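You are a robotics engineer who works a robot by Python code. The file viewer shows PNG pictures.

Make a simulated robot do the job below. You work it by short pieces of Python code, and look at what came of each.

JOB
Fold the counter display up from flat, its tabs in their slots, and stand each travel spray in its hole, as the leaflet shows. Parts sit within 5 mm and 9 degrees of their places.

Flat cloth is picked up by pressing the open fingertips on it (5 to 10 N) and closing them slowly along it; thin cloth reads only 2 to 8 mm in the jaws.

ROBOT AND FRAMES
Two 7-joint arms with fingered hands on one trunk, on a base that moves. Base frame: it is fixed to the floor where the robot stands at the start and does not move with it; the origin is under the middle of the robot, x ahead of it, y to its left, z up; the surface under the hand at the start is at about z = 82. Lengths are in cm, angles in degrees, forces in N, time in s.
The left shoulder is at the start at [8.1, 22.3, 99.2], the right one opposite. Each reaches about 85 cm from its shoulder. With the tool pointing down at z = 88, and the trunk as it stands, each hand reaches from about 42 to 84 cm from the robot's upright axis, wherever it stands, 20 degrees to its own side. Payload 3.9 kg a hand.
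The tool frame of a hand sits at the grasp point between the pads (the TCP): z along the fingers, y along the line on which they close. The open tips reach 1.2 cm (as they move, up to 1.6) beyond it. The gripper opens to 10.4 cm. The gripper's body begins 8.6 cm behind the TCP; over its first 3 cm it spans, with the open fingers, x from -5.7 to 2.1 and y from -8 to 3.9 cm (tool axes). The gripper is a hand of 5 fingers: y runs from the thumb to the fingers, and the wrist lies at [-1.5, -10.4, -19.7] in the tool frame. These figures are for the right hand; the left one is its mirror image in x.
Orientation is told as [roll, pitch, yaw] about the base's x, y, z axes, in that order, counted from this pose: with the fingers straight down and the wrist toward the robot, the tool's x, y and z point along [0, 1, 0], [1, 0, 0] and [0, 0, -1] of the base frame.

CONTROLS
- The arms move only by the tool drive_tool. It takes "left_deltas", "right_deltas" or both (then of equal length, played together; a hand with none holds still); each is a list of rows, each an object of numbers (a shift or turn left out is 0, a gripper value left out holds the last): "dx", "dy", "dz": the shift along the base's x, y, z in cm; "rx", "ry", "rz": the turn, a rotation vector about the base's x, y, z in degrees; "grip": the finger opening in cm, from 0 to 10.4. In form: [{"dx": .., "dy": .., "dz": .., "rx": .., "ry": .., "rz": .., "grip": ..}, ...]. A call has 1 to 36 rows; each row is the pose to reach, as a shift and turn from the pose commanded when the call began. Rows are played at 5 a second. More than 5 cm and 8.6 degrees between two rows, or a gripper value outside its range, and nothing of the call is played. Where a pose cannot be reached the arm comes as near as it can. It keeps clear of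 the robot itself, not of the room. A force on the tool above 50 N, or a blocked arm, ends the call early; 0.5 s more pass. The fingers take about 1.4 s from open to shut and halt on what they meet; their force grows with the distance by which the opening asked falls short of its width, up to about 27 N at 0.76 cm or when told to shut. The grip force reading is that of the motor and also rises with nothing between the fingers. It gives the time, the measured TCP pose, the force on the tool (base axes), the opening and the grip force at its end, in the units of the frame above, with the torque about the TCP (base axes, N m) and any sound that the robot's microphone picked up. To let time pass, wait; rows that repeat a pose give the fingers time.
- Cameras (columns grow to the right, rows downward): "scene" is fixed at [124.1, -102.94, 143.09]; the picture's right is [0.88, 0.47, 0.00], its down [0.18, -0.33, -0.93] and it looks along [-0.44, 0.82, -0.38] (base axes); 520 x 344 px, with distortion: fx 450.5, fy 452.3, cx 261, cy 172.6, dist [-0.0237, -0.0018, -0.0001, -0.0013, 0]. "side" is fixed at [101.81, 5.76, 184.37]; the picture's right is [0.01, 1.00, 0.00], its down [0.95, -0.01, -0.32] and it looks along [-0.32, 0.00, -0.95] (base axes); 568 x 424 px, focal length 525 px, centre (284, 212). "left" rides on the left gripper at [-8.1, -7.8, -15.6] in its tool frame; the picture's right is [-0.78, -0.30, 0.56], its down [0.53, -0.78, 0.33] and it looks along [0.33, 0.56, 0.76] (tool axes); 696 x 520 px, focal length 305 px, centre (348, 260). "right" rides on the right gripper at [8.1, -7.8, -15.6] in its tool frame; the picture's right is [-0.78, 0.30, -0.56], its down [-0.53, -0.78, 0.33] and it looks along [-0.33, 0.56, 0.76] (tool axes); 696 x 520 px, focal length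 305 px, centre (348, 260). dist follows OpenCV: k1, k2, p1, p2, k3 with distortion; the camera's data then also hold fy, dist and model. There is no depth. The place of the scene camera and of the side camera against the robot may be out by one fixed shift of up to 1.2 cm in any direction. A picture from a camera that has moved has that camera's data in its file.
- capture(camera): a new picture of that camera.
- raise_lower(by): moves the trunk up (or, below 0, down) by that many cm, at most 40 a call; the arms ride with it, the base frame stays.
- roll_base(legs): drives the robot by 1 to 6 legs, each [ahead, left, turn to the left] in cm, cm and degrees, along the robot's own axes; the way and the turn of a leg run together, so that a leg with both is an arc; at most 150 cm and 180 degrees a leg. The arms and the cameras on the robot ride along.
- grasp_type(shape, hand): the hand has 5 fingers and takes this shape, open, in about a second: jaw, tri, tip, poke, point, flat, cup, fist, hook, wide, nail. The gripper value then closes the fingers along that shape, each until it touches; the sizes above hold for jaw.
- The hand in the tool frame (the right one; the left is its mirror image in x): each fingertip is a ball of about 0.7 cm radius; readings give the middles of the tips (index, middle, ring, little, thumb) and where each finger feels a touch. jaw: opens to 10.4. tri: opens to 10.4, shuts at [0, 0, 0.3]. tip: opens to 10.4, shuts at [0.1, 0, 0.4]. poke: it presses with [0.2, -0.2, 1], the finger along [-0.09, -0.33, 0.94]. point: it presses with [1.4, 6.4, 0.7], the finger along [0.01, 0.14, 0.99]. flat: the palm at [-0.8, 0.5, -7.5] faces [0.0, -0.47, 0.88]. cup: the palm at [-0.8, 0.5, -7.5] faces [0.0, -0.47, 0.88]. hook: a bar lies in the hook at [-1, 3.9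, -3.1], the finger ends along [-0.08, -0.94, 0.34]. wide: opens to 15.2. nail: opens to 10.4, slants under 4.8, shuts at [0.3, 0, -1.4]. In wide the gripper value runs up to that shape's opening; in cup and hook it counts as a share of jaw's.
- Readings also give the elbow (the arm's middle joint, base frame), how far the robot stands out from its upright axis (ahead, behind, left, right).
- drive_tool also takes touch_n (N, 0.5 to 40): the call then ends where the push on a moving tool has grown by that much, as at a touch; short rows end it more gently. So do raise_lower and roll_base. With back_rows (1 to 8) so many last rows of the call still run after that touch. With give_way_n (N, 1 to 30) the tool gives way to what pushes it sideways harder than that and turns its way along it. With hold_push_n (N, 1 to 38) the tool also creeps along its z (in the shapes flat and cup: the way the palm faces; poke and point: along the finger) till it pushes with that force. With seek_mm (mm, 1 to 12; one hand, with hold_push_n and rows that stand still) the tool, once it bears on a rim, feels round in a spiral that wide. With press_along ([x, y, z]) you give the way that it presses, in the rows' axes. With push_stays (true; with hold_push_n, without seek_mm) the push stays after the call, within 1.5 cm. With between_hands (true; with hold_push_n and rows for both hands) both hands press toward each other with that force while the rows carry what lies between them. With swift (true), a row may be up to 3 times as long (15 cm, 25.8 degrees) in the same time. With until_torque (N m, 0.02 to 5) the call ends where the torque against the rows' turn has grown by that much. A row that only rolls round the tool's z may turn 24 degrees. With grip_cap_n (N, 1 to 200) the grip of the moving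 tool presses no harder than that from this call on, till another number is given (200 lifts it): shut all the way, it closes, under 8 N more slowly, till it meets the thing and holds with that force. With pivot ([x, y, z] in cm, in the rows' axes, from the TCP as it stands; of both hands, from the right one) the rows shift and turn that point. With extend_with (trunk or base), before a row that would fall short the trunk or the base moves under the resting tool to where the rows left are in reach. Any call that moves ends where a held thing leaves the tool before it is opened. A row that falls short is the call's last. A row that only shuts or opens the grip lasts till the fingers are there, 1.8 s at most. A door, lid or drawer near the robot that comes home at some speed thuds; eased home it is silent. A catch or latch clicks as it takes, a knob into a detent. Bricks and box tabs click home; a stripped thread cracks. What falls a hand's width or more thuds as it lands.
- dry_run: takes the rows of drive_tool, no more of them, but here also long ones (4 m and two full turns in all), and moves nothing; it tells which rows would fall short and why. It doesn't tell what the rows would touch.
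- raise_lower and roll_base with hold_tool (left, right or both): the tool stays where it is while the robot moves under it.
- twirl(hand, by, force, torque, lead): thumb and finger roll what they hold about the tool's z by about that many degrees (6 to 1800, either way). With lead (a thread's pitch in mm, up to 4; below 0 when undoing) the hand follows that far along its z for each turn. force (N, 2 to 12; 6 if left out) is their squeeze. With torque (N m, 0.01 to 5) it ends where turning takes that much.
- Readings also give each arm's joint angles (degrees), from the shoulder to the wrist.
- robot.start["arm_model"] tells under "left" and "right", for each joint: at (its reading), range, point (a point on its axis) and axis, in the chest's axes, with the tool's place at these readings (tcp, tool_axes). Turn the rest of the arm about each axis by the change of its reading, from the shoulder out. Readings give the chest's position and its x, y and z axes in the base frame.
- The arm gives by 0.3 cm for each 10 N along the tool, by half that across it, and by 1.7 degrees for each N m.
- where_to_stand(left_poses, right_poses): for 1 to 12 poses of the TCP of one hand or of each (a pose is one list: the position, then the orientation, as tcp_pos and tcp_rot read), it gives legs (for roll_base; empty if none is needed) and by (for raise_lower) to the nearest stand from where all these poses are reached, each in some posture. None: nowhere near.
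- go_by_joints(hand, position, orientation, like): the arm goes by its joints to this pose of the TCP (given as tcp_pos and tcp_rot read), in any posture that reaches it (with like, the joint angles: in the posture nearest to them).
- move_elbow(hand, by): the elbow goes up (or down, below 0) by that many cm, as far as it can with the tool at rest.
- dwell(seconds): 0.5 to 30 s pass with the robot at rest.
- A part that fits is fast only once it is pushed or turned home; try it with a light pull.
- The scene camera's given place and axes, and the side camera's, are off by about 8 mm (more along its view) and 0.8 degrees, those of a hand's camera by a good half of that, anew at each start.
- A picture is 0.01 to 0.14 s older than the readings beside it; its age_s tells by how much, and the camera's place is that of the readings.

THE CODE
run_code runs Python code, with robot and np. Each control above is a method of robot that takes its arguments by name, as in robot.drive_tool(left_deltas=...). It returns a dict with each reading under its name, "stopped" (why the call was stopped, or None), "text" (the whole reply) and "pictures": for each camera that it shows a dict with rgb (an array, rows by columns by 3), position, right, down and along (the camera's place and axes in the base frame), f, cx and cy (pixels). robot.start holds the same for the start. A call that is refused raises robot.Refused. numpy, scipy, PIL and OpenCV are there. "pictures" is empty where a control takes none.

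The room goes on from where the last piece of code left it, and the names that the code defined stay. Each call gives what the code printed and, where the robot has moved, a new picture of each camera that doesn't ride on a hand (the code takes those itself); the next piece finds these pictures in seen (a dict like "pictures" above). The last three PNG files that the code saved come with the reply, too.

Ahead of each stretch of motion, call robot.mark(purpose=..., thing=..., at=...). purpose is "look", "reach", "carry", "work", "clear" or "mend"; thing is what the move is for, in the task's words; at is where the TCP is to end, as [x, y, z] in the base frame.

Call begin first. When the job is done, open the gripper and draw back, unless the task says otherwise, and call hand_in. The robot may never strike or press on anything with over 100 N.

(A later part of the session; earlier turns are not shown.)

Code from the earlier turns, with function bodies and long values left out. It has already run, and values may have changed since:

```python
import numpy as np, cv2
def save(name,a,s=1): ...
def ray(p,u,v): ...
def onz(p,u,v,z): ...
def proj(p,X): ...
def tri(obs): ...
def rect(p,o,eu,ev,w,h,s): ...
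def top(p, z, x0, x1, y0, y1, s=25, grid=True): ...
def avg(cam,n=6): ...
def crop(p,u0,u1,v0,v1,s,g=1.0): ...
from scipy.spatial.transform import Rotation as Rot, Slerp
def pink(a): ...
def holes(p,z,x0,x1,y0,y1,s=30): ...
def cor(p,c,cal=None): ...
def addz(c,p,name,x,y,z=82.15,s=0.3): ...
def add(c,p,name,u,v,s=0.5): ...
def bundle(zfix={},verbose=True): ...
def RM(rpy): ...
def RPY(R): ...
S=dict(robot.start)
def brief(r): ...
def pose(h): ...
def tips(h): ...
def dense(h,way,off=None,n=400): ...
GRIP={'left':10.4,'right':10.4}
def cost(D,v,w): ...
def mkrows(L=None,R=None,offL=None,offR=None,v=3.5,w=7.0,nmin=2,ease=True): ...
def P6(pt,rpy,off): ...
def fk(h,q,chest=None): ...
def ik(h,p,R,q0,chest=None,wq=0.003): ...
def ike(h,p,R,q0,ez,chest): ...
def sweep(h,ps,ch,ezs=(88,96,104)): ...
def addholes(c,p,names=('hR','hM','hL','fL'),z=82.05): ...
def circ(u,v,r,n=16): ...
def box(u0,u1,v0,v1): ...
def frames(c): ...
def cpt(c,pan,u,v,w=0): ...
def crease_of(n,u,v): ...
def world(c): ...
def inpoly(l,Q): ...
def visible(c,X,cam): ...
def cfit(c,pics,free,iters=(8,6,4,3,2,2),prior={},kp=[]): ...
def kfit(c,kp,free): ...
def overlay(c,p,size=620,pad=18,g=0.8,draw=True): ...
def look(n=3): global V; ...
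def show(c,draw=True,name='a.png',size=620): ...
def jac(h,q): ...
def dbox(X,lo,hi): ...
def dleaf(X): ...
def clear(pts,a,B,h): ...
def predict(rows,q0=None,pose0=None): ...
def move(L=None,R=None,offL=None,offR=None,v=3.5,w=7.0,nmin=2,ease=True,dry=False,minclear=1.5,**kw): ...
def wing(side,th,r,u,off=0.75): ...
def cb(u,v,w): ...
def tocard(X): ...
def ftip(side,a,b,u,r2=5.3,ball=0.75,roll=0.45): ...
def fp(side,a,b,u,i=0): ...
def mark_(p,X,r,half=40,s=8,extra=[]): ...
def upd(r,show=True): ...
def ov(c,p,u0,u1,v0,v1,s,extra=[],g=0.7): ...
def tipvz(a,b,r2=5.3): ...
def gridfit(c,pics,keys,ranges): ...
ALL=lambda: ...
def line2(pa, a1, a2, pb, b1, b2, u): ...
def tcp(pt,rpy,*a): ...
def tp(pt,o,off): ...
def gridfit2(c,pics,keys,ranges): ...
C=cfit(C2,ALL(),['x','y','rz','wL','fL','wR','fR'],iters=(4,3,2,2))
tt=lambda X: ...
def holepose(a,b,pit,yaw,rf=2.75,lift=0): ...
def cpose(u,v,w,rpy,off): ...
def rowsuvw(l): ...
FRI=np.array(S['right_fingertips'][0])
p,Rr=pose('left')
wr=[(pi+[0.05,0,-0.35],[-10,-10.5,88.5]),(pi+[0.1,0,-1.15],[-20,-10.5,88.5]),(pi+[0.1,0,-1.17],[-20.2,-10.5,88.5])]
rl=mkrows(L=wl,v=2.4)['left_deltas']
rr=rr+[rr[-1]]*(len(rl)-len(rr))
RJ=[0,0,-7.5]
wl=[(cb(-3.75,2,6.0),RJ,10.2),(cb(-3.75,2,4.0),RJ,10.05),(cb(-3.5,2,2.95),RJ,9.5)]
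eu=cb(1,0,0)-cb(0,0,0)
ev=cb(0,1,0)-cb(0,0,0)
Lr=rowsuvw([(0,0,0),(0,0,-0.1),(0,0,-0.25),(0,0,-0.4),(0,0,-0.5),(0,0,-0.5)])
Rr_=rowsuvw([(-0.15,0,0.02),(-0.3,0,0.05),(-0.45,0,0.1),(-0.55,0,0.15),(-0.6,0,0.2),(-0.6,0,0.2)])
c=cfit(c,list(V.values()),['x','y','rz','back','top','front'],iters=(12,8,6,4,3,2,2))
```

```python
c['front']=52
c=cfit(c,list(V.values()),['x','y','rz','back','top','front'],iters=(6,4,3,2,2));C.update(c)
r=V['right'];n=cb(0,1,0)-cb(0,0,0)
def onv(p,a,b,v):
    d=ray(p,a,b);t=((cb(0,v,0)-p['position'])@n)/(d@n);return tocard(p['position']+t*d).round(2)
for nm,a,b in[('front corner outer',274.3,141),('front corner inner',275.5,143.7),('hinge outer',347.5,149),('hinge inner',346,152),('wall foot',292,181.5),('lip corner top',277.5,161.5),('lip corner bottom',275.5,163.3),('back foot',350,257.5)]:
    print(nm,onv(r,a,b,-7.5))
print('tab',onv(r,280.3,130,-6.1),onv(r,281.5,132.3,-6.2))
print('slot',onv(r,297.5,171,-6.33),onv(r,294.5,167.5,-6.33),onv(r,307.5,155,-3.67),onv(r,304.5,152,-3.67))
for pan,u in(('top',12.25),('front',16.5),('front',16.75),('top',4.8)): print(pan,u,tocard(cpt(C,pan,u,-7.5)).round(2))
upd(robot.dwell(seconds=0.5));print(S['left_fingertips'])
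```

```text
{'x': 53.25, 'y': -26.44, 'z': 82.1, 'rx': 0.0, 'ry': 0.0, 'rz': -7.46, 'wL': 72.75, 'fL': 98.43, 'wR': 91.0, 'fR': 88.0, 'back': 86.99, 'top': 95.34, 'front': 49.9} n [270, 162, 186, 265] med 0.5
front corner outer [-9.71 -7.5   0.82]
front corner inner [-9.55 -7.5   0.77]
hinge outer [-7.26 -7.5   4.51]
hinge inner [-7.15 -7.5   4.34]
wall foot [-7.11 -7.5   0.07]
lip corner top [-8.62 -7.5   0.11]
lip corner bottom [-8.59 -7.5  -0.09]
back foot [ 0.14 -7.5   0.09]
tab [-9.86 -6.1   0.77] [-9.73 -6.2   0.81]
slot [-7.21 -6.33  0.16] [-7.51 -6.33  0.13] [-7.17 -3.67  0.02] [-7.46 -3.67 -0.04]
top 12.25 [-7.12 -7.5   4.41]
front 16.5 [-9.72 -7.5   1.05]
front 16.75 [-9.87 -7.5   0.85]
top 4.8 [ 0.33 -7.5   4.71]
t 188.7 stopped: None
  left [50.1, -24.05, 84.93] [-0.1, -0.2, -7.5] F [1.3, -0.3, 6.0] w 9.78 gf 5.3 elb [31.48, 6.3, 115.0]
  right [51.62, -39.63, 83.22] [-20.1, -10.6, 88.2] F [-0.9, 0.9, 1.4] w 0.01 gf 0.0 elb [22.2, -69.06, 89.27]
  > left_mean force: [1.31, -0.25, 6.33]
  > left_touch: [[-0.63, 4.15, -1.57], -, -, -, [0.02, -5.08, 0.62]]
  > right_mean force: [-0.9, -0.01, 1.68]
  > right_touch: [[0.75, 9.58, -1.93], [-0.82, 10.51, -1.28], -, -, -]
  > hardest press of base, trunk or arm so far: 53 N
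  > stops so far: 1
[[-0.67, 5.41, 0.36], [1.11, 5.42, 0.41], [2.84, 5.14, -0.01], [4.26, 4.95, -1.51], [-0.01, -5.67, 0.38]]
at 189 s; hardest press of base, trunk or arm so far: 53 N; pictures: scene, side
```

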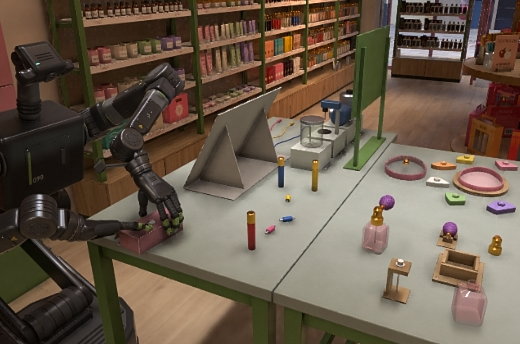

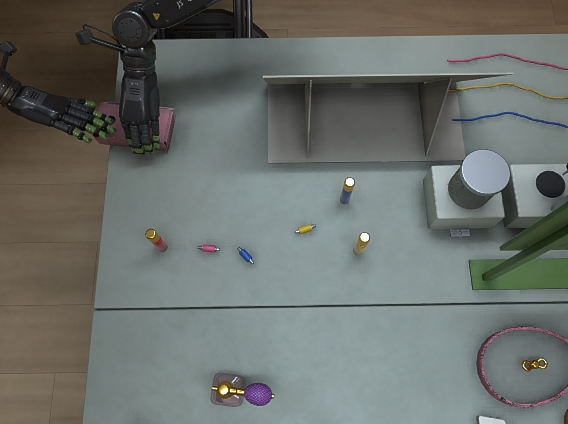

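```python
Lr=rowsuvw([(0,0,0.15),(0.05,0,0.3),(0.1,0,0.45),(0.1,0,0.55),(0.1,0,0.65),(0.1,0,0.7),(0.1,0,0.7)])
for r_,g in zip(Lr,(8.2,8.0,7.8,7.6,7.4,7.4,7.4)): r_['grip']=g
upd(robot.drive_tool(left_deltas=Lr,grip_cap_n=20));GRIP['left']=7.4
print([tocard(x).round(2).tolist() for x in tips('left')])
look(3)
save('b.png',crop(V['right'],255,395,60,200,7,0.5))
show(C,draw=False)
```

```text
t 190.7 stopped: None
  left [50.01, -24.16, 85.36] [-0.3, 0.3, -7.6] F [-1.0, 0.0, 0.5] w 8.94 gf 5.1 elb [30.46, 6.12, 115.04]
  right [51.67, -39.66, 83.2] [-20.1, -10.5, 87.9] F [0.7, 0.4, 0.7] w 0.01 gf 0.1 elb [22.09, -68.66, 89.42]
  > left_touch: [[-0.68, 4.24, -1.28], -, [2.68, 4.19, 0.04], [4.14, 4.19, -1.34], [-0.05, -4.65, 0.73]]
  > right_touch: [-, [-0.89, 10.47, -1.39], -, -, -]
  > left joints allow a turn about the tool's z of: [160.0, -120.0]
  > hardest press of base, trunk or arm so far: 53 N
  > stops so far: 1
[[1.47, 1.25, 2.74], [1.5, 2.97, 2.82], [1.2, 4.52, 3.17], [1.21, 5.94, 4.63], [-8.75, 1.82, 2.96]]
at 191 s; hardest press of base, trunk or arm so far: 53 N; pictures: scene, side, b.png, a.png
```

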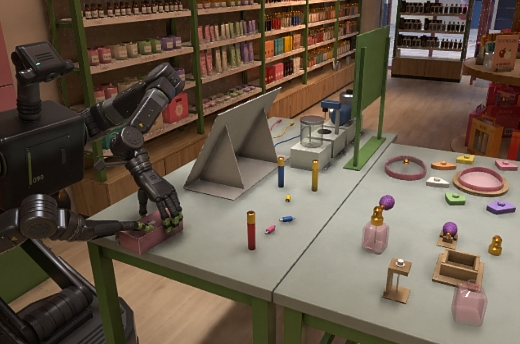

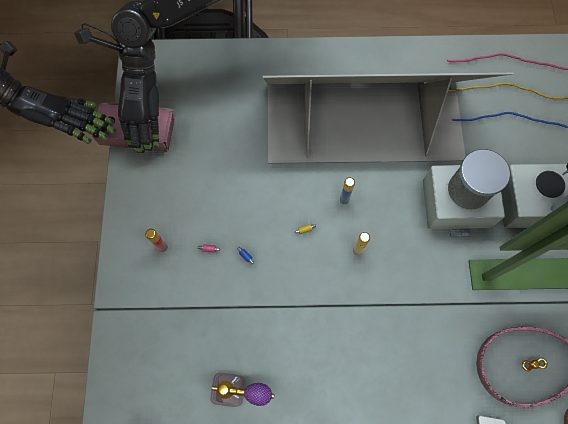

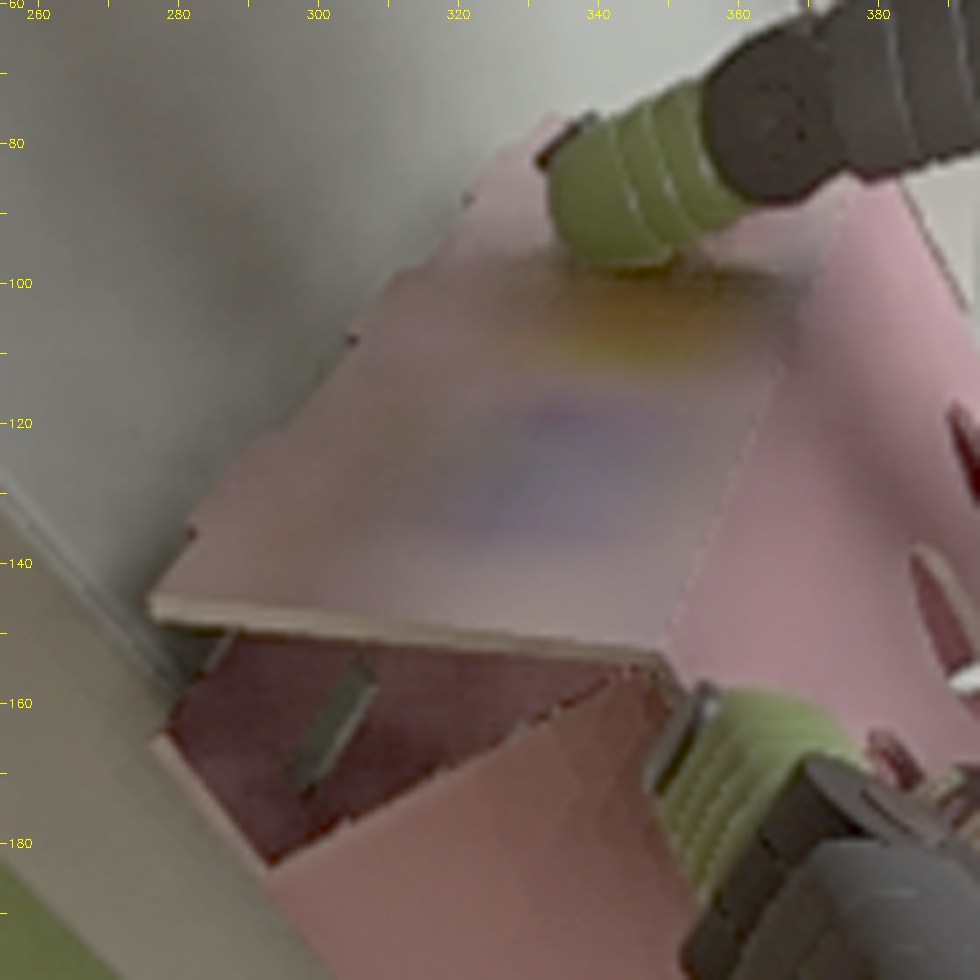

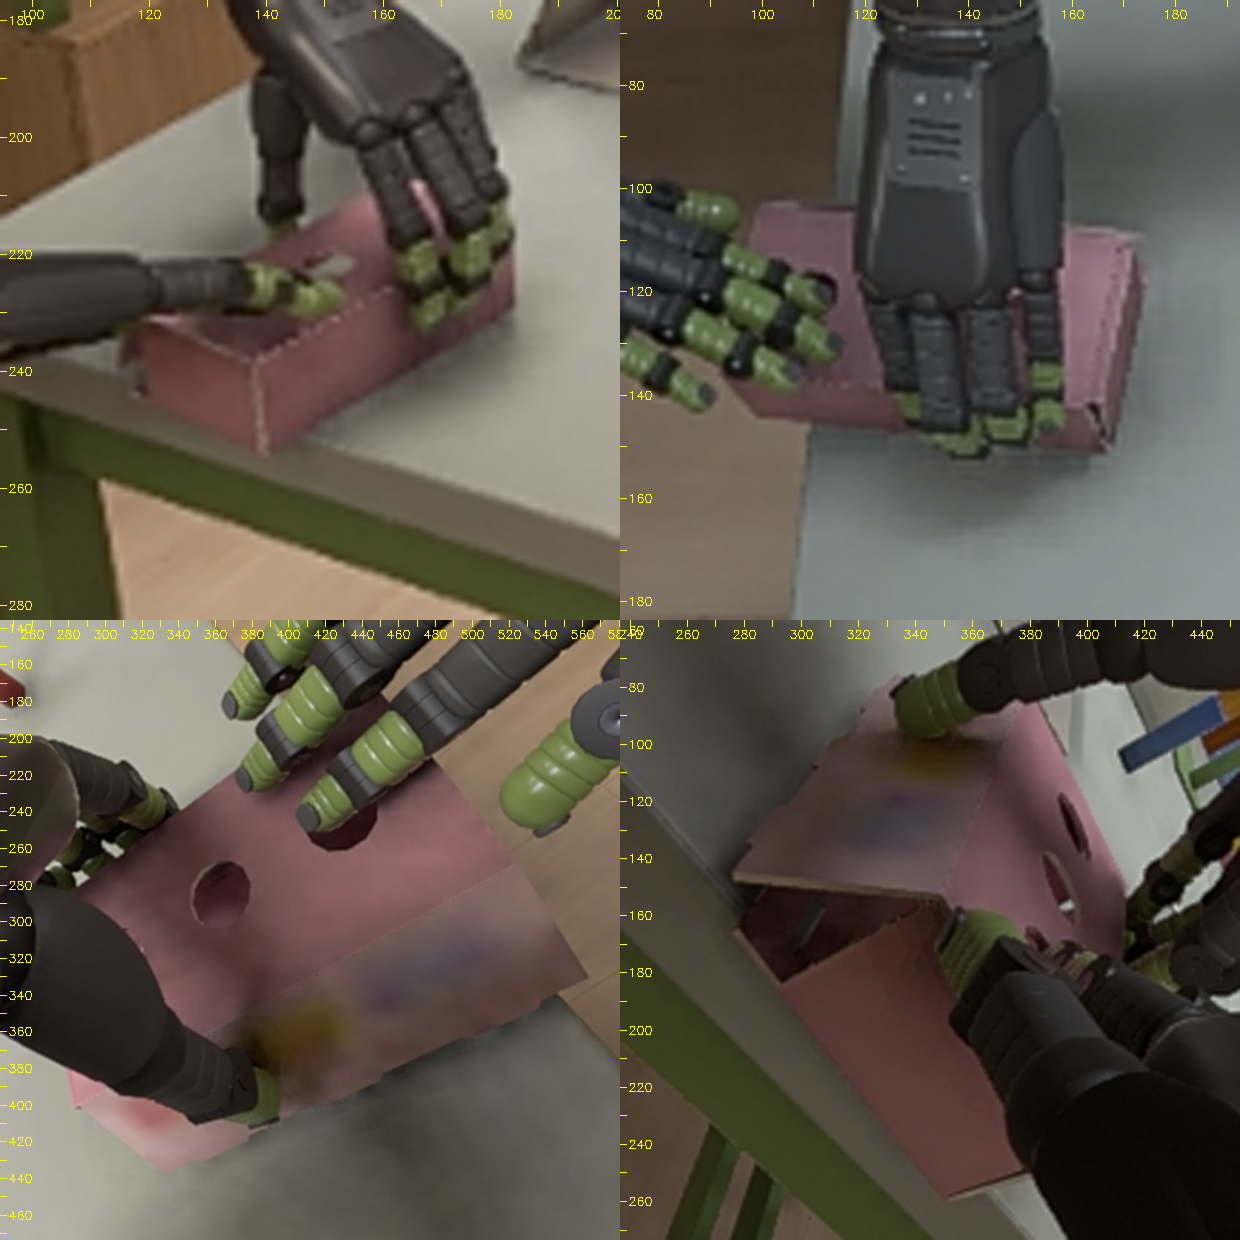

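```python
def rowsf(l):
    out=[]
    for a,b,w,pit,g in l:
        d=dict(zip(('dx','dy','dz'),[round(float(x),3) for x in a*eu+b*ev+[0,0,w]]));d.update(zip(('rx','ry','rz'),[round(float(x),3) for x in pit*ev]))
        if g is not None: d['grip']=g
        out.append(d)
    return out
Lr=rowsf([(0,0,-0.3,-1,7.4),(0,0,-0.6,-2,7.2),(0,0,-0.9,-3,7.0),(0,0,-1.1,-4,6.5),(0,0,-1.15,-4,6.5),(0,0,-1.15,-4,6.5),(0,0,-1.15,-4,6.5)])
upd(robot.drive_tool(left_deltas=Lr,grip_cap_n=24));GRIP['left']=6.5
print([tocard(x).round(2).tolist() for x in tips('left')])
look(3)
save('b.png',crop(V['right'],255,395,60,200,7,0.5))
show(C,draw=False)
```

```text
t 192.6 stopped: None
  left [50.02, -24.13, 84.91] [-0.3, -3.2, -7.6] F [-0.3, 1.2, 16.9] w 7.91 gf 20.7 elb [31.15, 6.44, 114.99]
  right [51.62, -39.68, 83.15] [-20.1, -10.4, 87.9] F [0.4, -0.2, 0.8] w 0.01 gf 0.0 elb [22.18, -68.76, 89.45]
  > left_mean force: [-0.21, 0.93, 16.7]
  > left_touch: [[-0.54, 4.11, 0.47], [1.12, 4.03, 0.39], [2.7, 3.99, 0.01], [4.25, 4.06, -1.56], [0.02, -4.4, 0.5]]
  > right_mean force: [0.25, -0.19, 1.31]
  > right_touch: [-, [-0.82, 10.62, -1.42], -, -, -]
  > left joints allow a turn about the tool's z of: [180.0, -130.0]
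  > hardest press of base, trunk or arm so far: 53 N
  > stops so far: 1
[[0.94, 1.28, 2.62], [1.04, 2.98, 2.66], [1.0, 4.67, 3.07], [1.07, 6.14, 4.44], [-8.25, 1.91, 2.27]]
at 193 s; hardest press of base, trunk or arm so far: 53 N; pictures: scene, side, b.png, a.png
```

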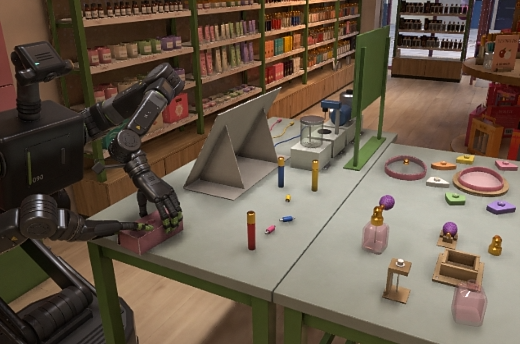

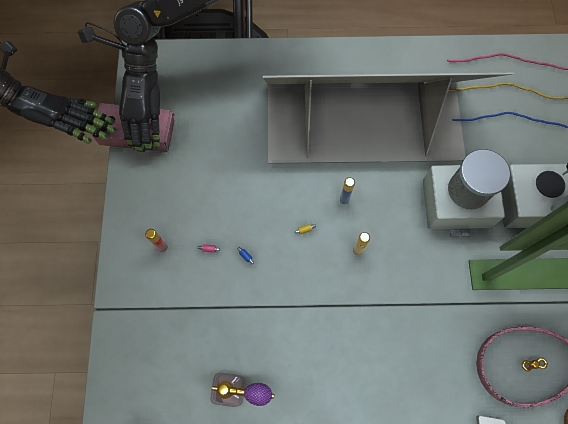

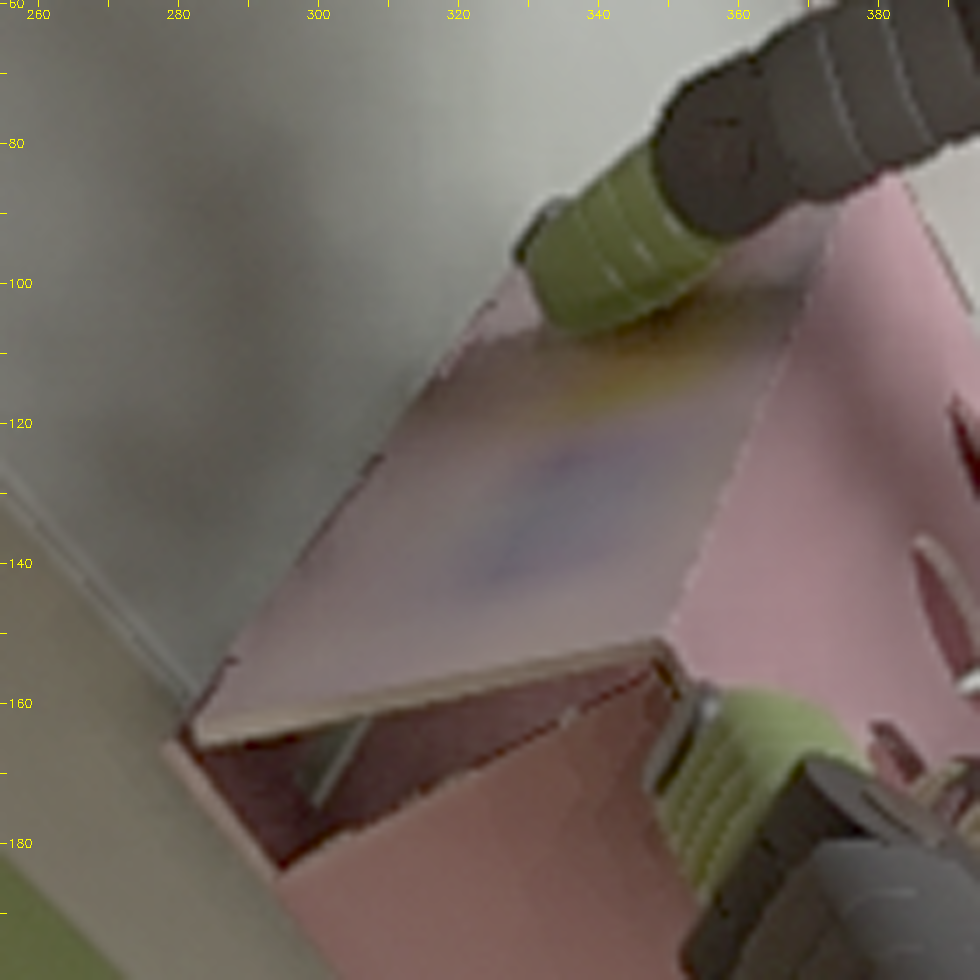

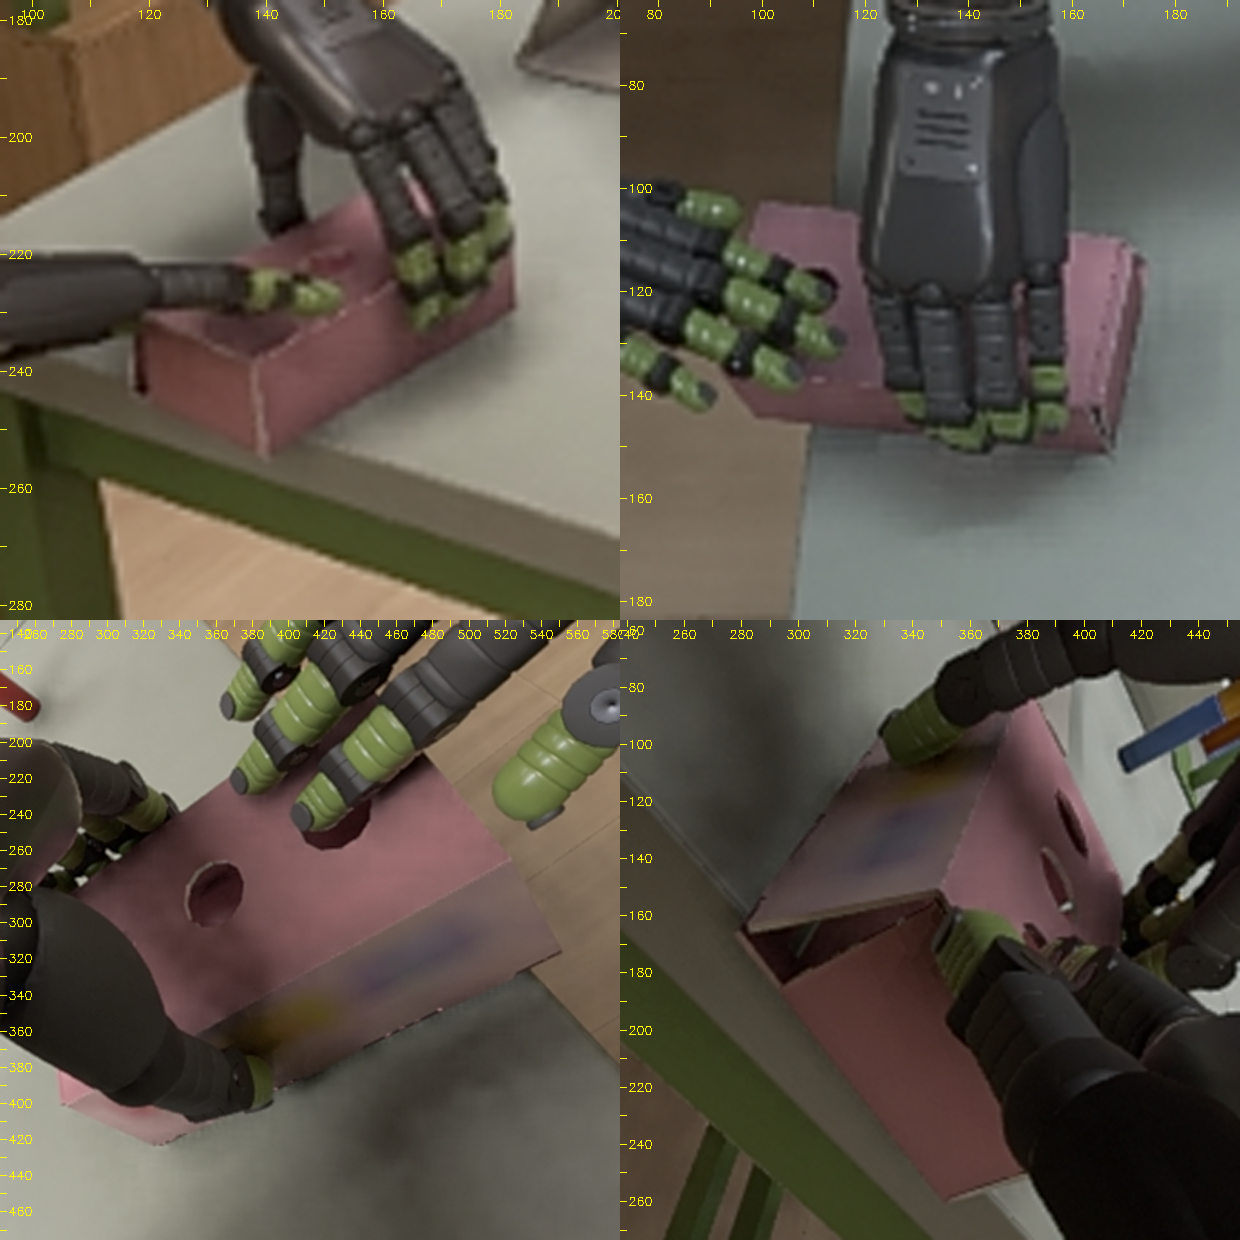

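```python
Lr=rowsf([(0,0,0.2,0.9,None),(0,0,0.4,1.8,None),(0,0,0.58,2.7,None),(0,0,0.72,3.4,None),(0,0,0.72,3.4,None),(0,0,0.72,3.4,None)])
upd(robot.drive_tool(left_deltas=Lr))
print([tocard(x).round(2).tolist() for x in tips('left')])
look(3)
save('b.png',crop(V['right'],255,395,60,200,7,0.5))
show(C,draw=False)
```

```text
t 194.6 stopped: None
  left [50.17, -24.08, 84.9] [-0.2, -0.7, -7.6] F [0.7, -0.9, 3.5] w 7.39 gf 23.7 elb [31.15, 6.31, 115.04]
  right [51.66, -39.67, 83.23] [-20.1, -10.5, 88.0] F [-0.7, 0.4, 1.9] w 9.61 gf 0.2 elb [22.11, -68.73, 89.35]
  > left_mean force: [1.6, -0.73, 2.94]
  > left_touch: [[-0.64, 3.83, 0.44], [1.12, 3.81, 0.41], [2.7, 3.67, -0.02], [4.3, 3.75, -1.63], [-0.1, -3.81, 0.45]]
  > right_mean force: [-0.11, 0.21, 1.64]
  > right_touch: [-, [-0.85, 10.44, -1.45], -, -, -]
  > left joints allow a turn about the tool's z of: [160.0, -120.0]
  > heard: click, click, click
  > hardest press of base, trunk or arm so far: 53 N
  > stops so far: 1
[[0.99, 1.43, 2.44], [0.81, 3.07, 2.42], [0.83, 4.59, 2.86], [1.04, 6.21, 4.19], [-7.6, 1.87, 2.32]]
at 195 s; hardest press of base, trunk or arm so far: 53 N; pictures: scene, side, b.png, a.png
```

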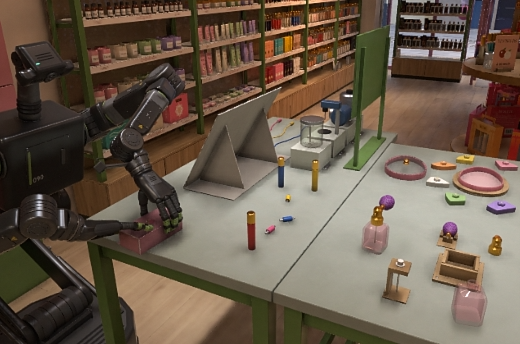

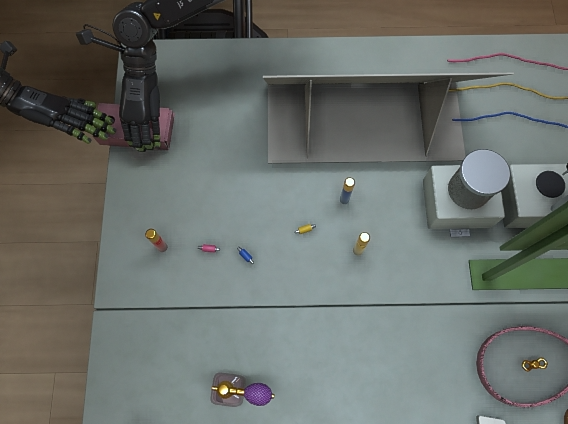

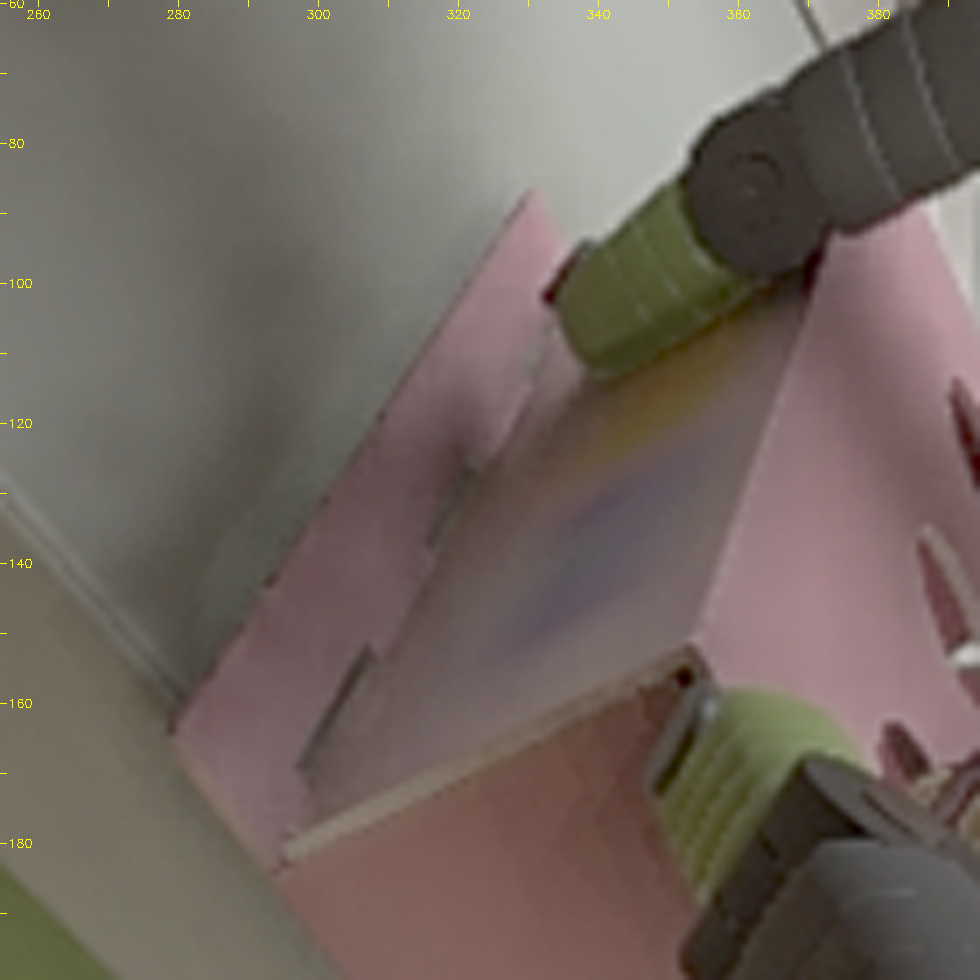

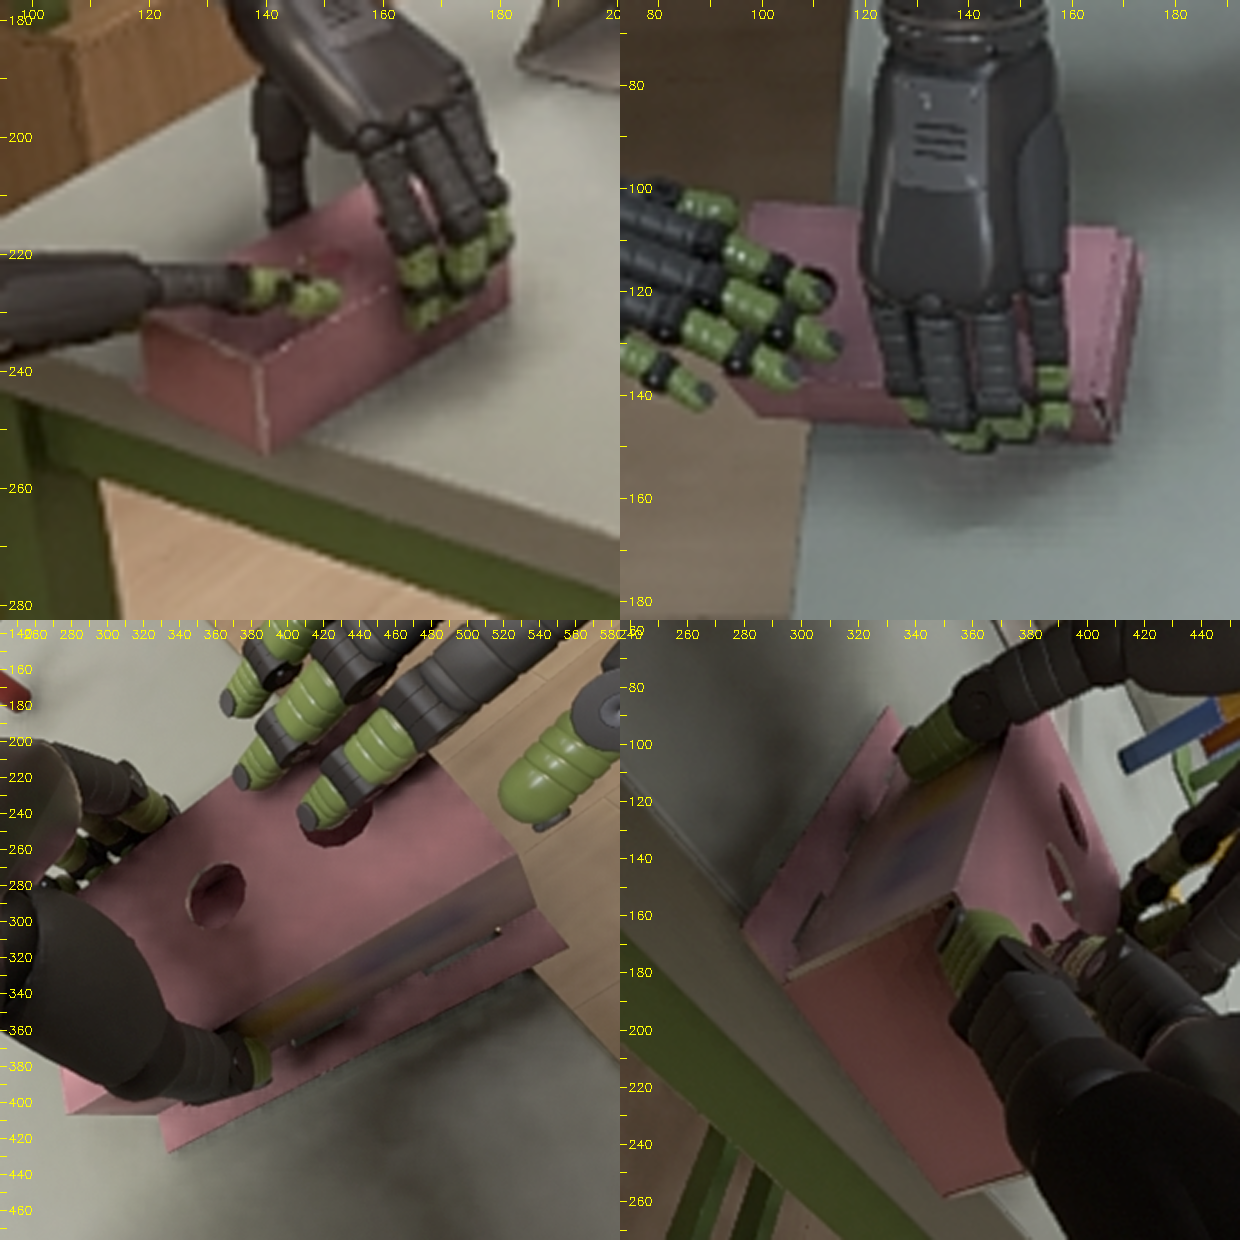

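```python
c=dict(C);c.update(back=89,top=93,front=88,x=53.35)
c=cfit(c,list(V.values()),['x','y','rz','back','top','front','wL','wR'],iters=(5,4,3,2,2));C.update(c);show(C)
def rigid(h,piv,d,ang):
    p,Rr=pose(h);Rz=Rot.from_euler('z',ang,degrees=True).as_matrix();return piv+d+Rz@(p-piv),Rz@Rr
piv=cb(-3.6,0,0);tgt=np.array([51.3,-18.6,piv[2]]);d=tgt-piv;ang=-C['rz']
wl=[rigid('left',piv,d,ang)];wr=[rigid('right',piv,d,ang)];print(d,ang)
move(L=wl,R=wr,v=2,dry=True)
pL=wl[0][0]
rows=mkrows(L=wl+[(pL+[0,8.3,0.8],[-12,0,0]),(pL+[0,6.8,1.0],[-14,0,0])]);predict(rows)
```

```text
{'x': 53.24, 'y': -26.37, 'z': 82.1, 'rx': 0.0, 'ry': 0.0, 'rz': -5.65, 'wL': 73.32, 'fL': 98.43, 'wR': 92.75, 'fR': 88.0, 'back': 87.59, 'top': 92.5, 'front': 86.94} n [277, 142, 223, 298] med 0.49
[1.64 7.41 0.  ] 5.653524156778991
  pred left q [ 135.   24. -120.  107.   74.  -60.   87.] elb [ 29.  12. 115.] wr [ 41. -15. 105.] clear table 8.7 leaflet 11.1 margin 27.0
  pred right q [ 78.  37. -49.  91.  94. -68. -57.] elb [ 28. -63.  89.] wr [ 50. -46. 100.] clear table 7.0 leaflet 33.1 margin 47.0
{'left_deltas': 7, 'right_deltas': 7} every row is in reach
left fingertips at the last pose, as now bent (base frame): [[55.7, -17.3, 84.5], [55.7, -15.6, 84.5], [55.7, -14.0, 84.9], [56.0, -12.4, 86.2], [47.1, -16.6, 84.5]]
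right fingertips at the last pose, as now bent (base frame): [[52.0, -23.0, 86.8], [54.3, -21.9, 87.2], [56.2, -22.8, 88.2], [58.1, -25.3, 89.7], [48.8, -27.4, 87.1]]
  pred left q [ 136.   43. -120.  112.   74.  -49.   82.] elb [ 25.  21. 112.] wr [ 41.  -3. 105.] clear table 8.7 leaflet 3.2 margin 27.0
at 195 s; hardest press of base, trunk or arm so far: 53 N; pictures: scene, side, a.png
```

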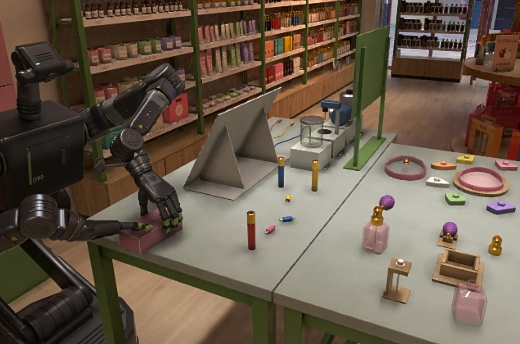

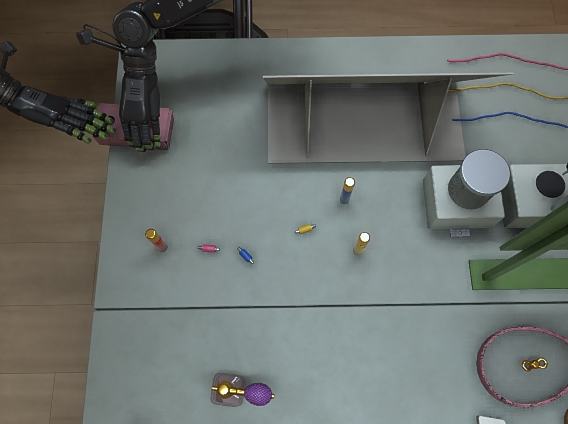

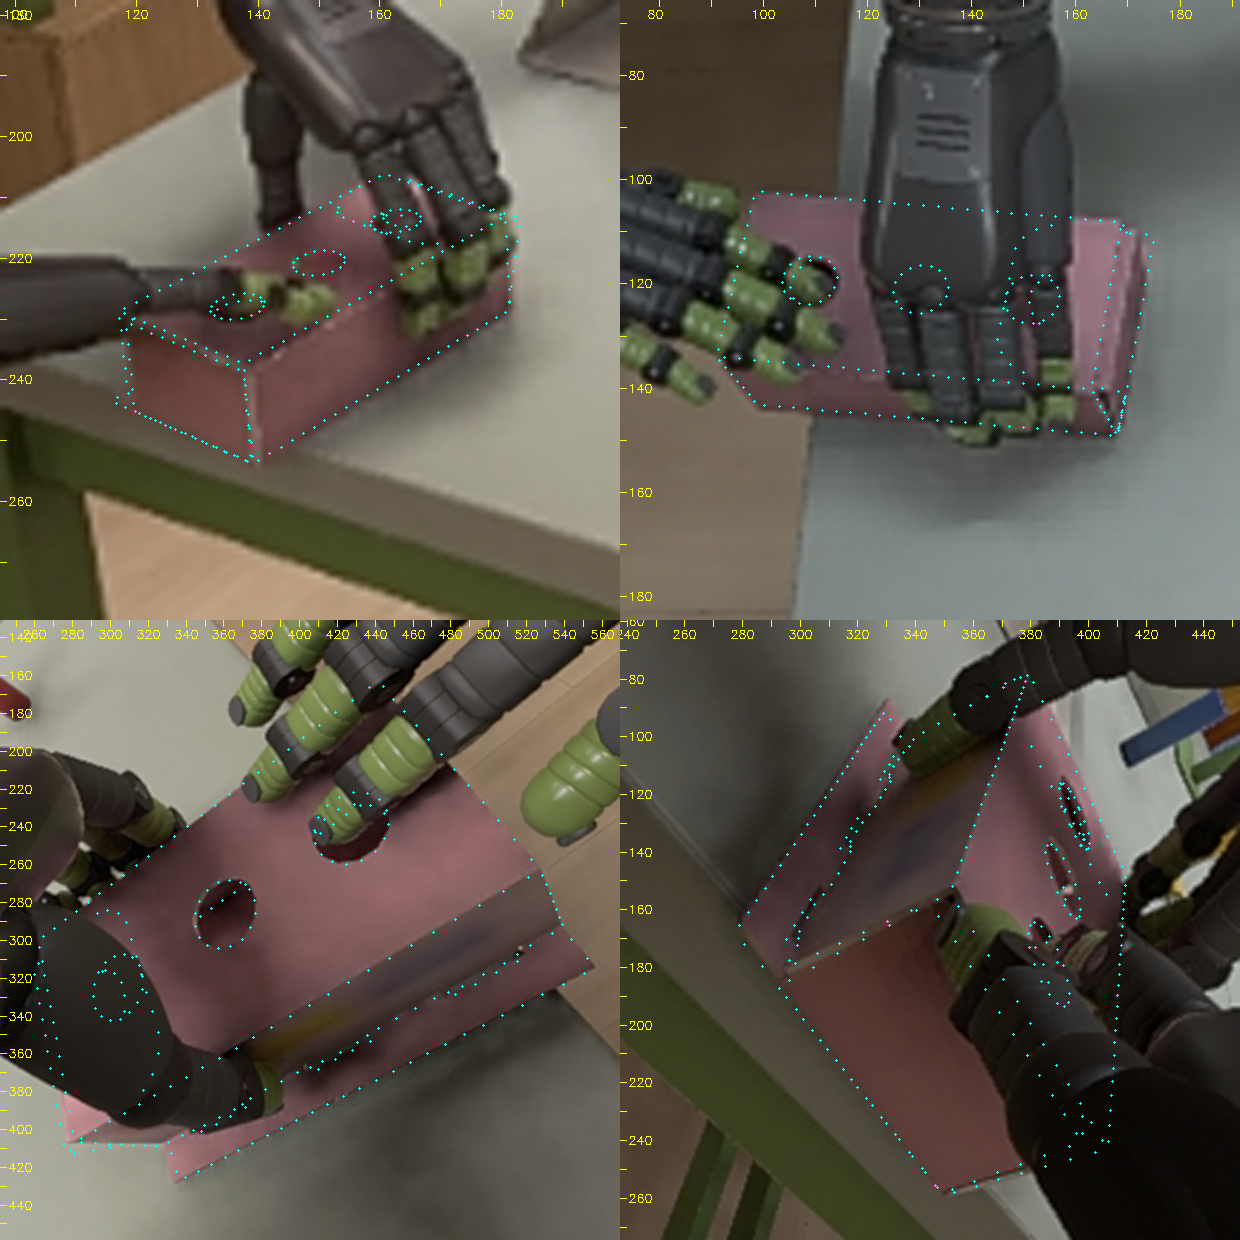

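```python
wr=[(wr[0][0]+[0,0,-0.25],wr[0][1])]
robot.mark(purpose='carry',thing='folded display (slide it fully onto the table)',at=[round(float(x),1) for x in wl[0][0]])
move(L=wl,R=wr,v=1.5)
look(3);c=dict(C);c.update(x=54.9,y=-18.6,rz=0)
c=cfit(c,list(V.values()),['x','y','rz'],iters=(8,5,4,3,2,2));c=cfit(c,list(V.values()),['x','y','rz','wL','wR'],iters=(3,2,2));C.update(c);show(C)
print([tocard(x).round(2).tolist() for x in tips('left')]);print([tocard(x).round(2).tolist() for x in tips('right')])
```

```text
pred left q [ 135.   24. -120.  107.   74.  -60.   87.] elb [ 29.  12. 115.] wr [ 41. -15. 105.] clear table 8.7 leaflet 11.1 margin 27.0
  pred right q [ 78.  37. -49.  91.  94. -68. -57.] elb [ 28. -63.  89.] wr [ 50. -46. 100.] clear table 6.7 leaflet 33.1 margin 47.0
t 196.7 stopped: None
  left [51.46, -16.6, 85.08] [-0.3, -0.5, -2.0] F [0.9, -2.0, 3.4] w 7.24 gf 23.7 elb [29.34, 11.73, 114.79]
  right [54.63, -31.86, 83.11] [-20.2, -10.8, 94.2] F [-1.7, -0.8, 3.2] w 0.0 gf 0.2 elb [27.4, -63.0, 88.91]
  > left_touch: [[-0.62, 3.73, 0.43], [1.12, 3.83, 0.49], [2.73, 3.78, 0.01], [4.31, 3.8, -1.58], [-0.04, -3.85, 0.39]]
  > right_touch: [[0.9, 9.41, -2.5], [-0.87, 10.66, -1.49], -, -, -]
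  > left joints allow a turn about the tool's z of: [170.0, -140.0]
  > right joints allow a turn about the tool's z of: [200.0, -130.0]
  > hardest press of base, trunk or arm so far: 53 N
  > stops so far: 1
  q left [134.8, 24.0, -118.9, 106.4, 73.6, -60.3, 86.8]
  q right [77.3, 37.0, -48.6, 90.3, 94.1, -68.7, -58.0]
{'x': 54.8, 'y': -18.66, 'z': 82.1, 'rx': 0.0, 'ry': 0.0, 'rz': -0.92, 'wL': 73.32, 'fL': 98.43, 'wR': 92.75, 'fR': 88.0, 'back': 87.59, 'top': 92.5, 'front': 86.94} n [276, 106, 210, 298] med 0.49
{'x': 54.8, 'y': -18.65, 'z': 82.1, 'rx': 0.0, 'ry': 0.0, 'rz': -0.92, 'wL': 74.0, 'fL': 98.43, 'wR': 93.1, 'fR': 88.0, 'back': 87.59, 'top': 92.5, 'front': 86.94} n [269, 106, 211, 299] med 0.49
[[0.85, 1.36, 2.66], [0.82, 3.07, 2.58], [0.86, 4.58, 3.02], [1.03, 6.13, 4.33], [-7.7, 2.02, 2.56]]
[[-2.77, -4.26, 4.72], [-0.51, -3.14, 5.22], [1.45, -4.03, 6.05], [3.39, -6.52, 7.56], [-5.85, -8.79, 4.99]]
at 197 s; hardest press of base, trunk or arm so far: 53 N; pictures: scene, side, a.png
```

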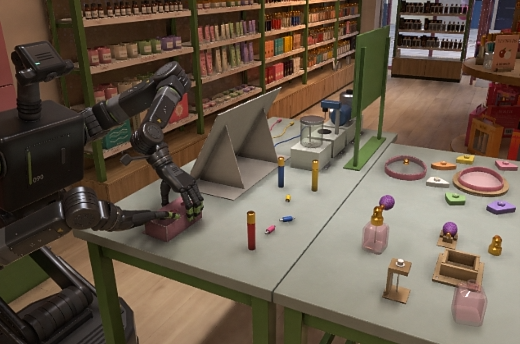

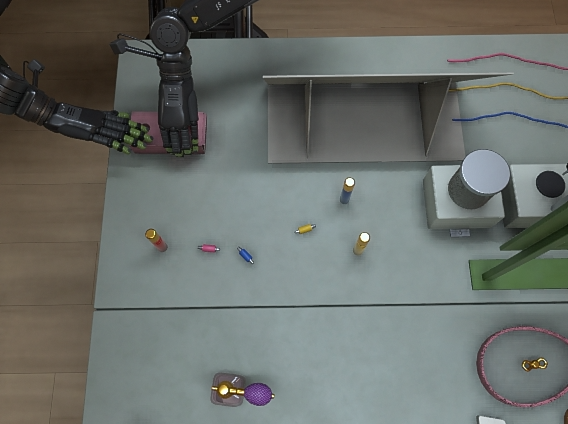

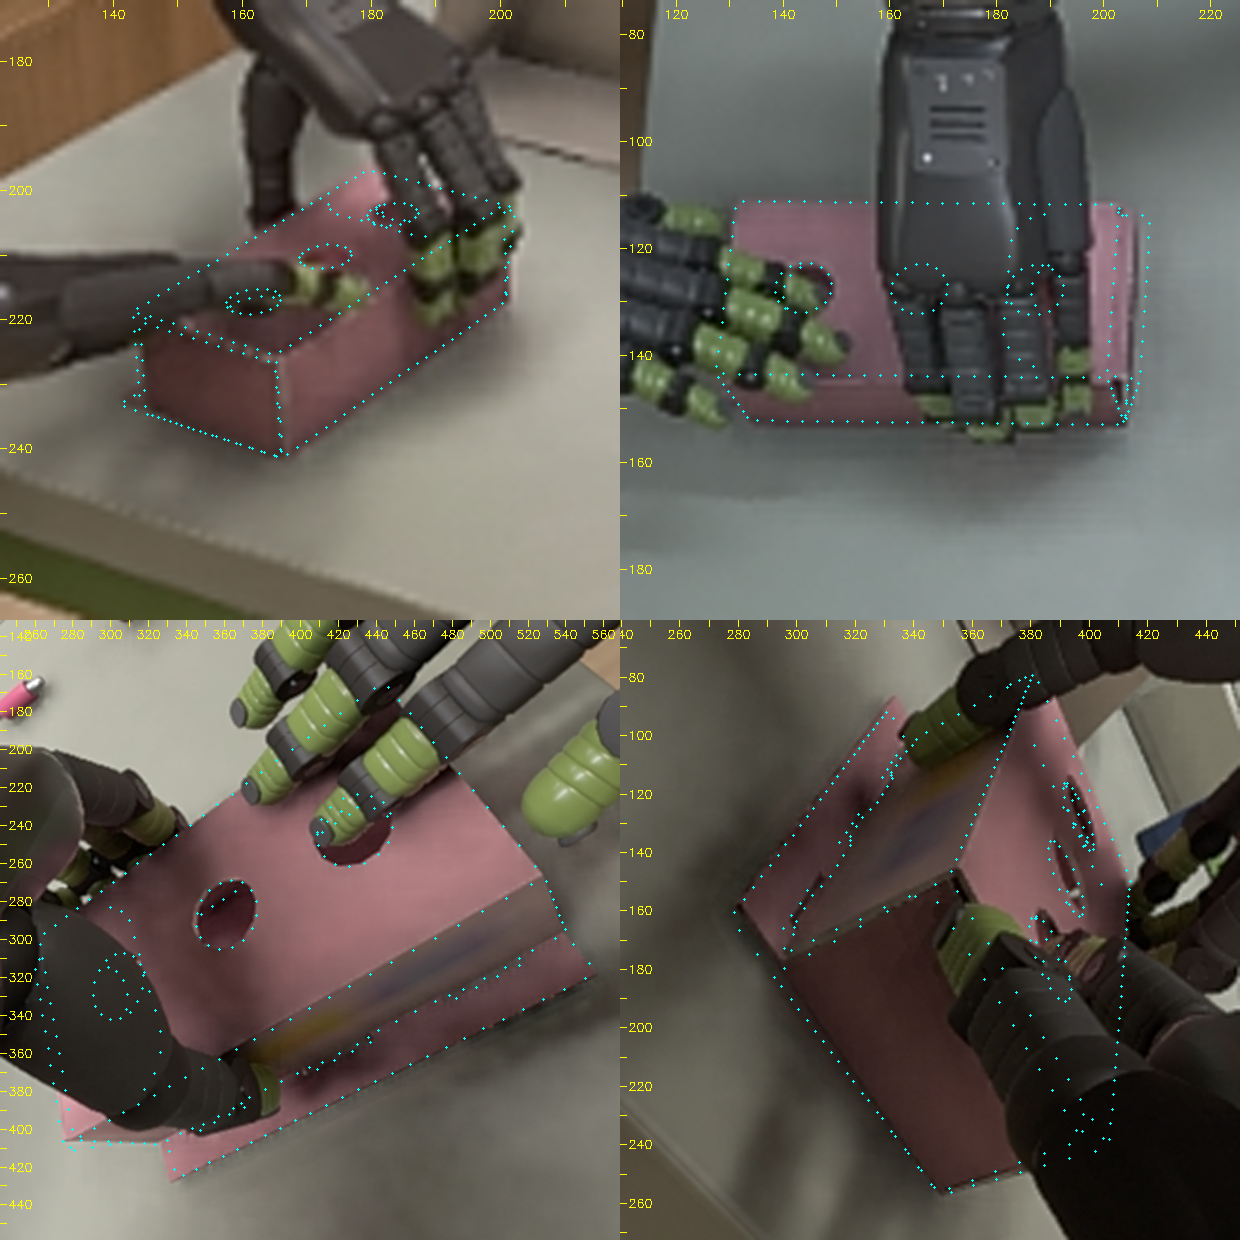

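```python
pe=cb(-3.5,10.6,3.8)
robot.mark(purpose='reach',thing='left side wall of the display',at=[round(float(x),1) for x in pe])
rows=mkrows(L=[(cb(-3.4,6,3.4),[-3,0,-1.5]),(pe,[-13,0,-1])],v=1.6)['left_deltas']
rows=[{'dz':0.05,'grip':9.2},{'dz':0.1,'grip':10.2},{'dz':0.1,'grip':10.2}]+[dict(r,grip=10.2) for r in rows]
for r_ in rows[3:]: r_['dz']=max(r_['dz'],0.1)
predict(dict(left_deltas=rows))
upd(robot.drive_tool(left_deltas=rows));GRIP['left']=10.2
look(3)
c=cfit(C,list(V.values()),['x','y','rz','wL','wR','back','top','front'],iters=(6,4,3,2,2));show(c)
save('b.png',np.hstack([V['left']['rgb'],V['right']['rgb']]))
print([tocard(x).round(2).tolist() for x in tips('left')])
```

```text
pred left q [ 135.   46. -120.  112.   75.  -49.   78.] elb [ 24.  22. 112.] wr [ 41.  -2. 105.] clear table 8.8 leaflet 2.4 margin 27.0
t 205.4 stopped: None
  left [51.5, -7.96, 85.74] [-12.6, -0.1, -0.9] F [-0.6, -0.3, 0.1] w 9.49 gf 0.0 elb [23.83, 22.12, 111.58]
  right [54.66, -31.93, 83.14] [-20.2, -10.8, 93.8] F [0.0, -0.3, 3.0] w 9.6 gf 0.0 elb [27.69, -62.83, 88.64]
  > right_touch: [-, [-0.91, 10.54, -1.44], -, -, -]
  > left joints allow a turn about the tool's z of: [200.0, -150.0]
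  > hardest press of base, trunk or arm so far: 53 N
  > stops so far: 1
{'x': 55.05, 'y': -18.53, 'z': 82.1, 'rx': 0.0, 'ry': 0.0, 'rz': 0.37, 'wL': 77.78, 'fL': 98.43, 'wR': 94.01, 'fR': 88.0, 'back': 89.25, 'top': 93.02, 'front': 86.16} n [309, 229, 224, 257] med 0.31
[[2.36, 9.98, 3.5], [2.31, 11.59, 3.13], [2.33, 13.35, 3.1], [2.05, 15.28, 4.57], [-9.41, 10.58, 3.42]]
at 211 s; hardest press of base, trunk or arm so far: 53 N; pictures: scene, side, a.png, b.png
```

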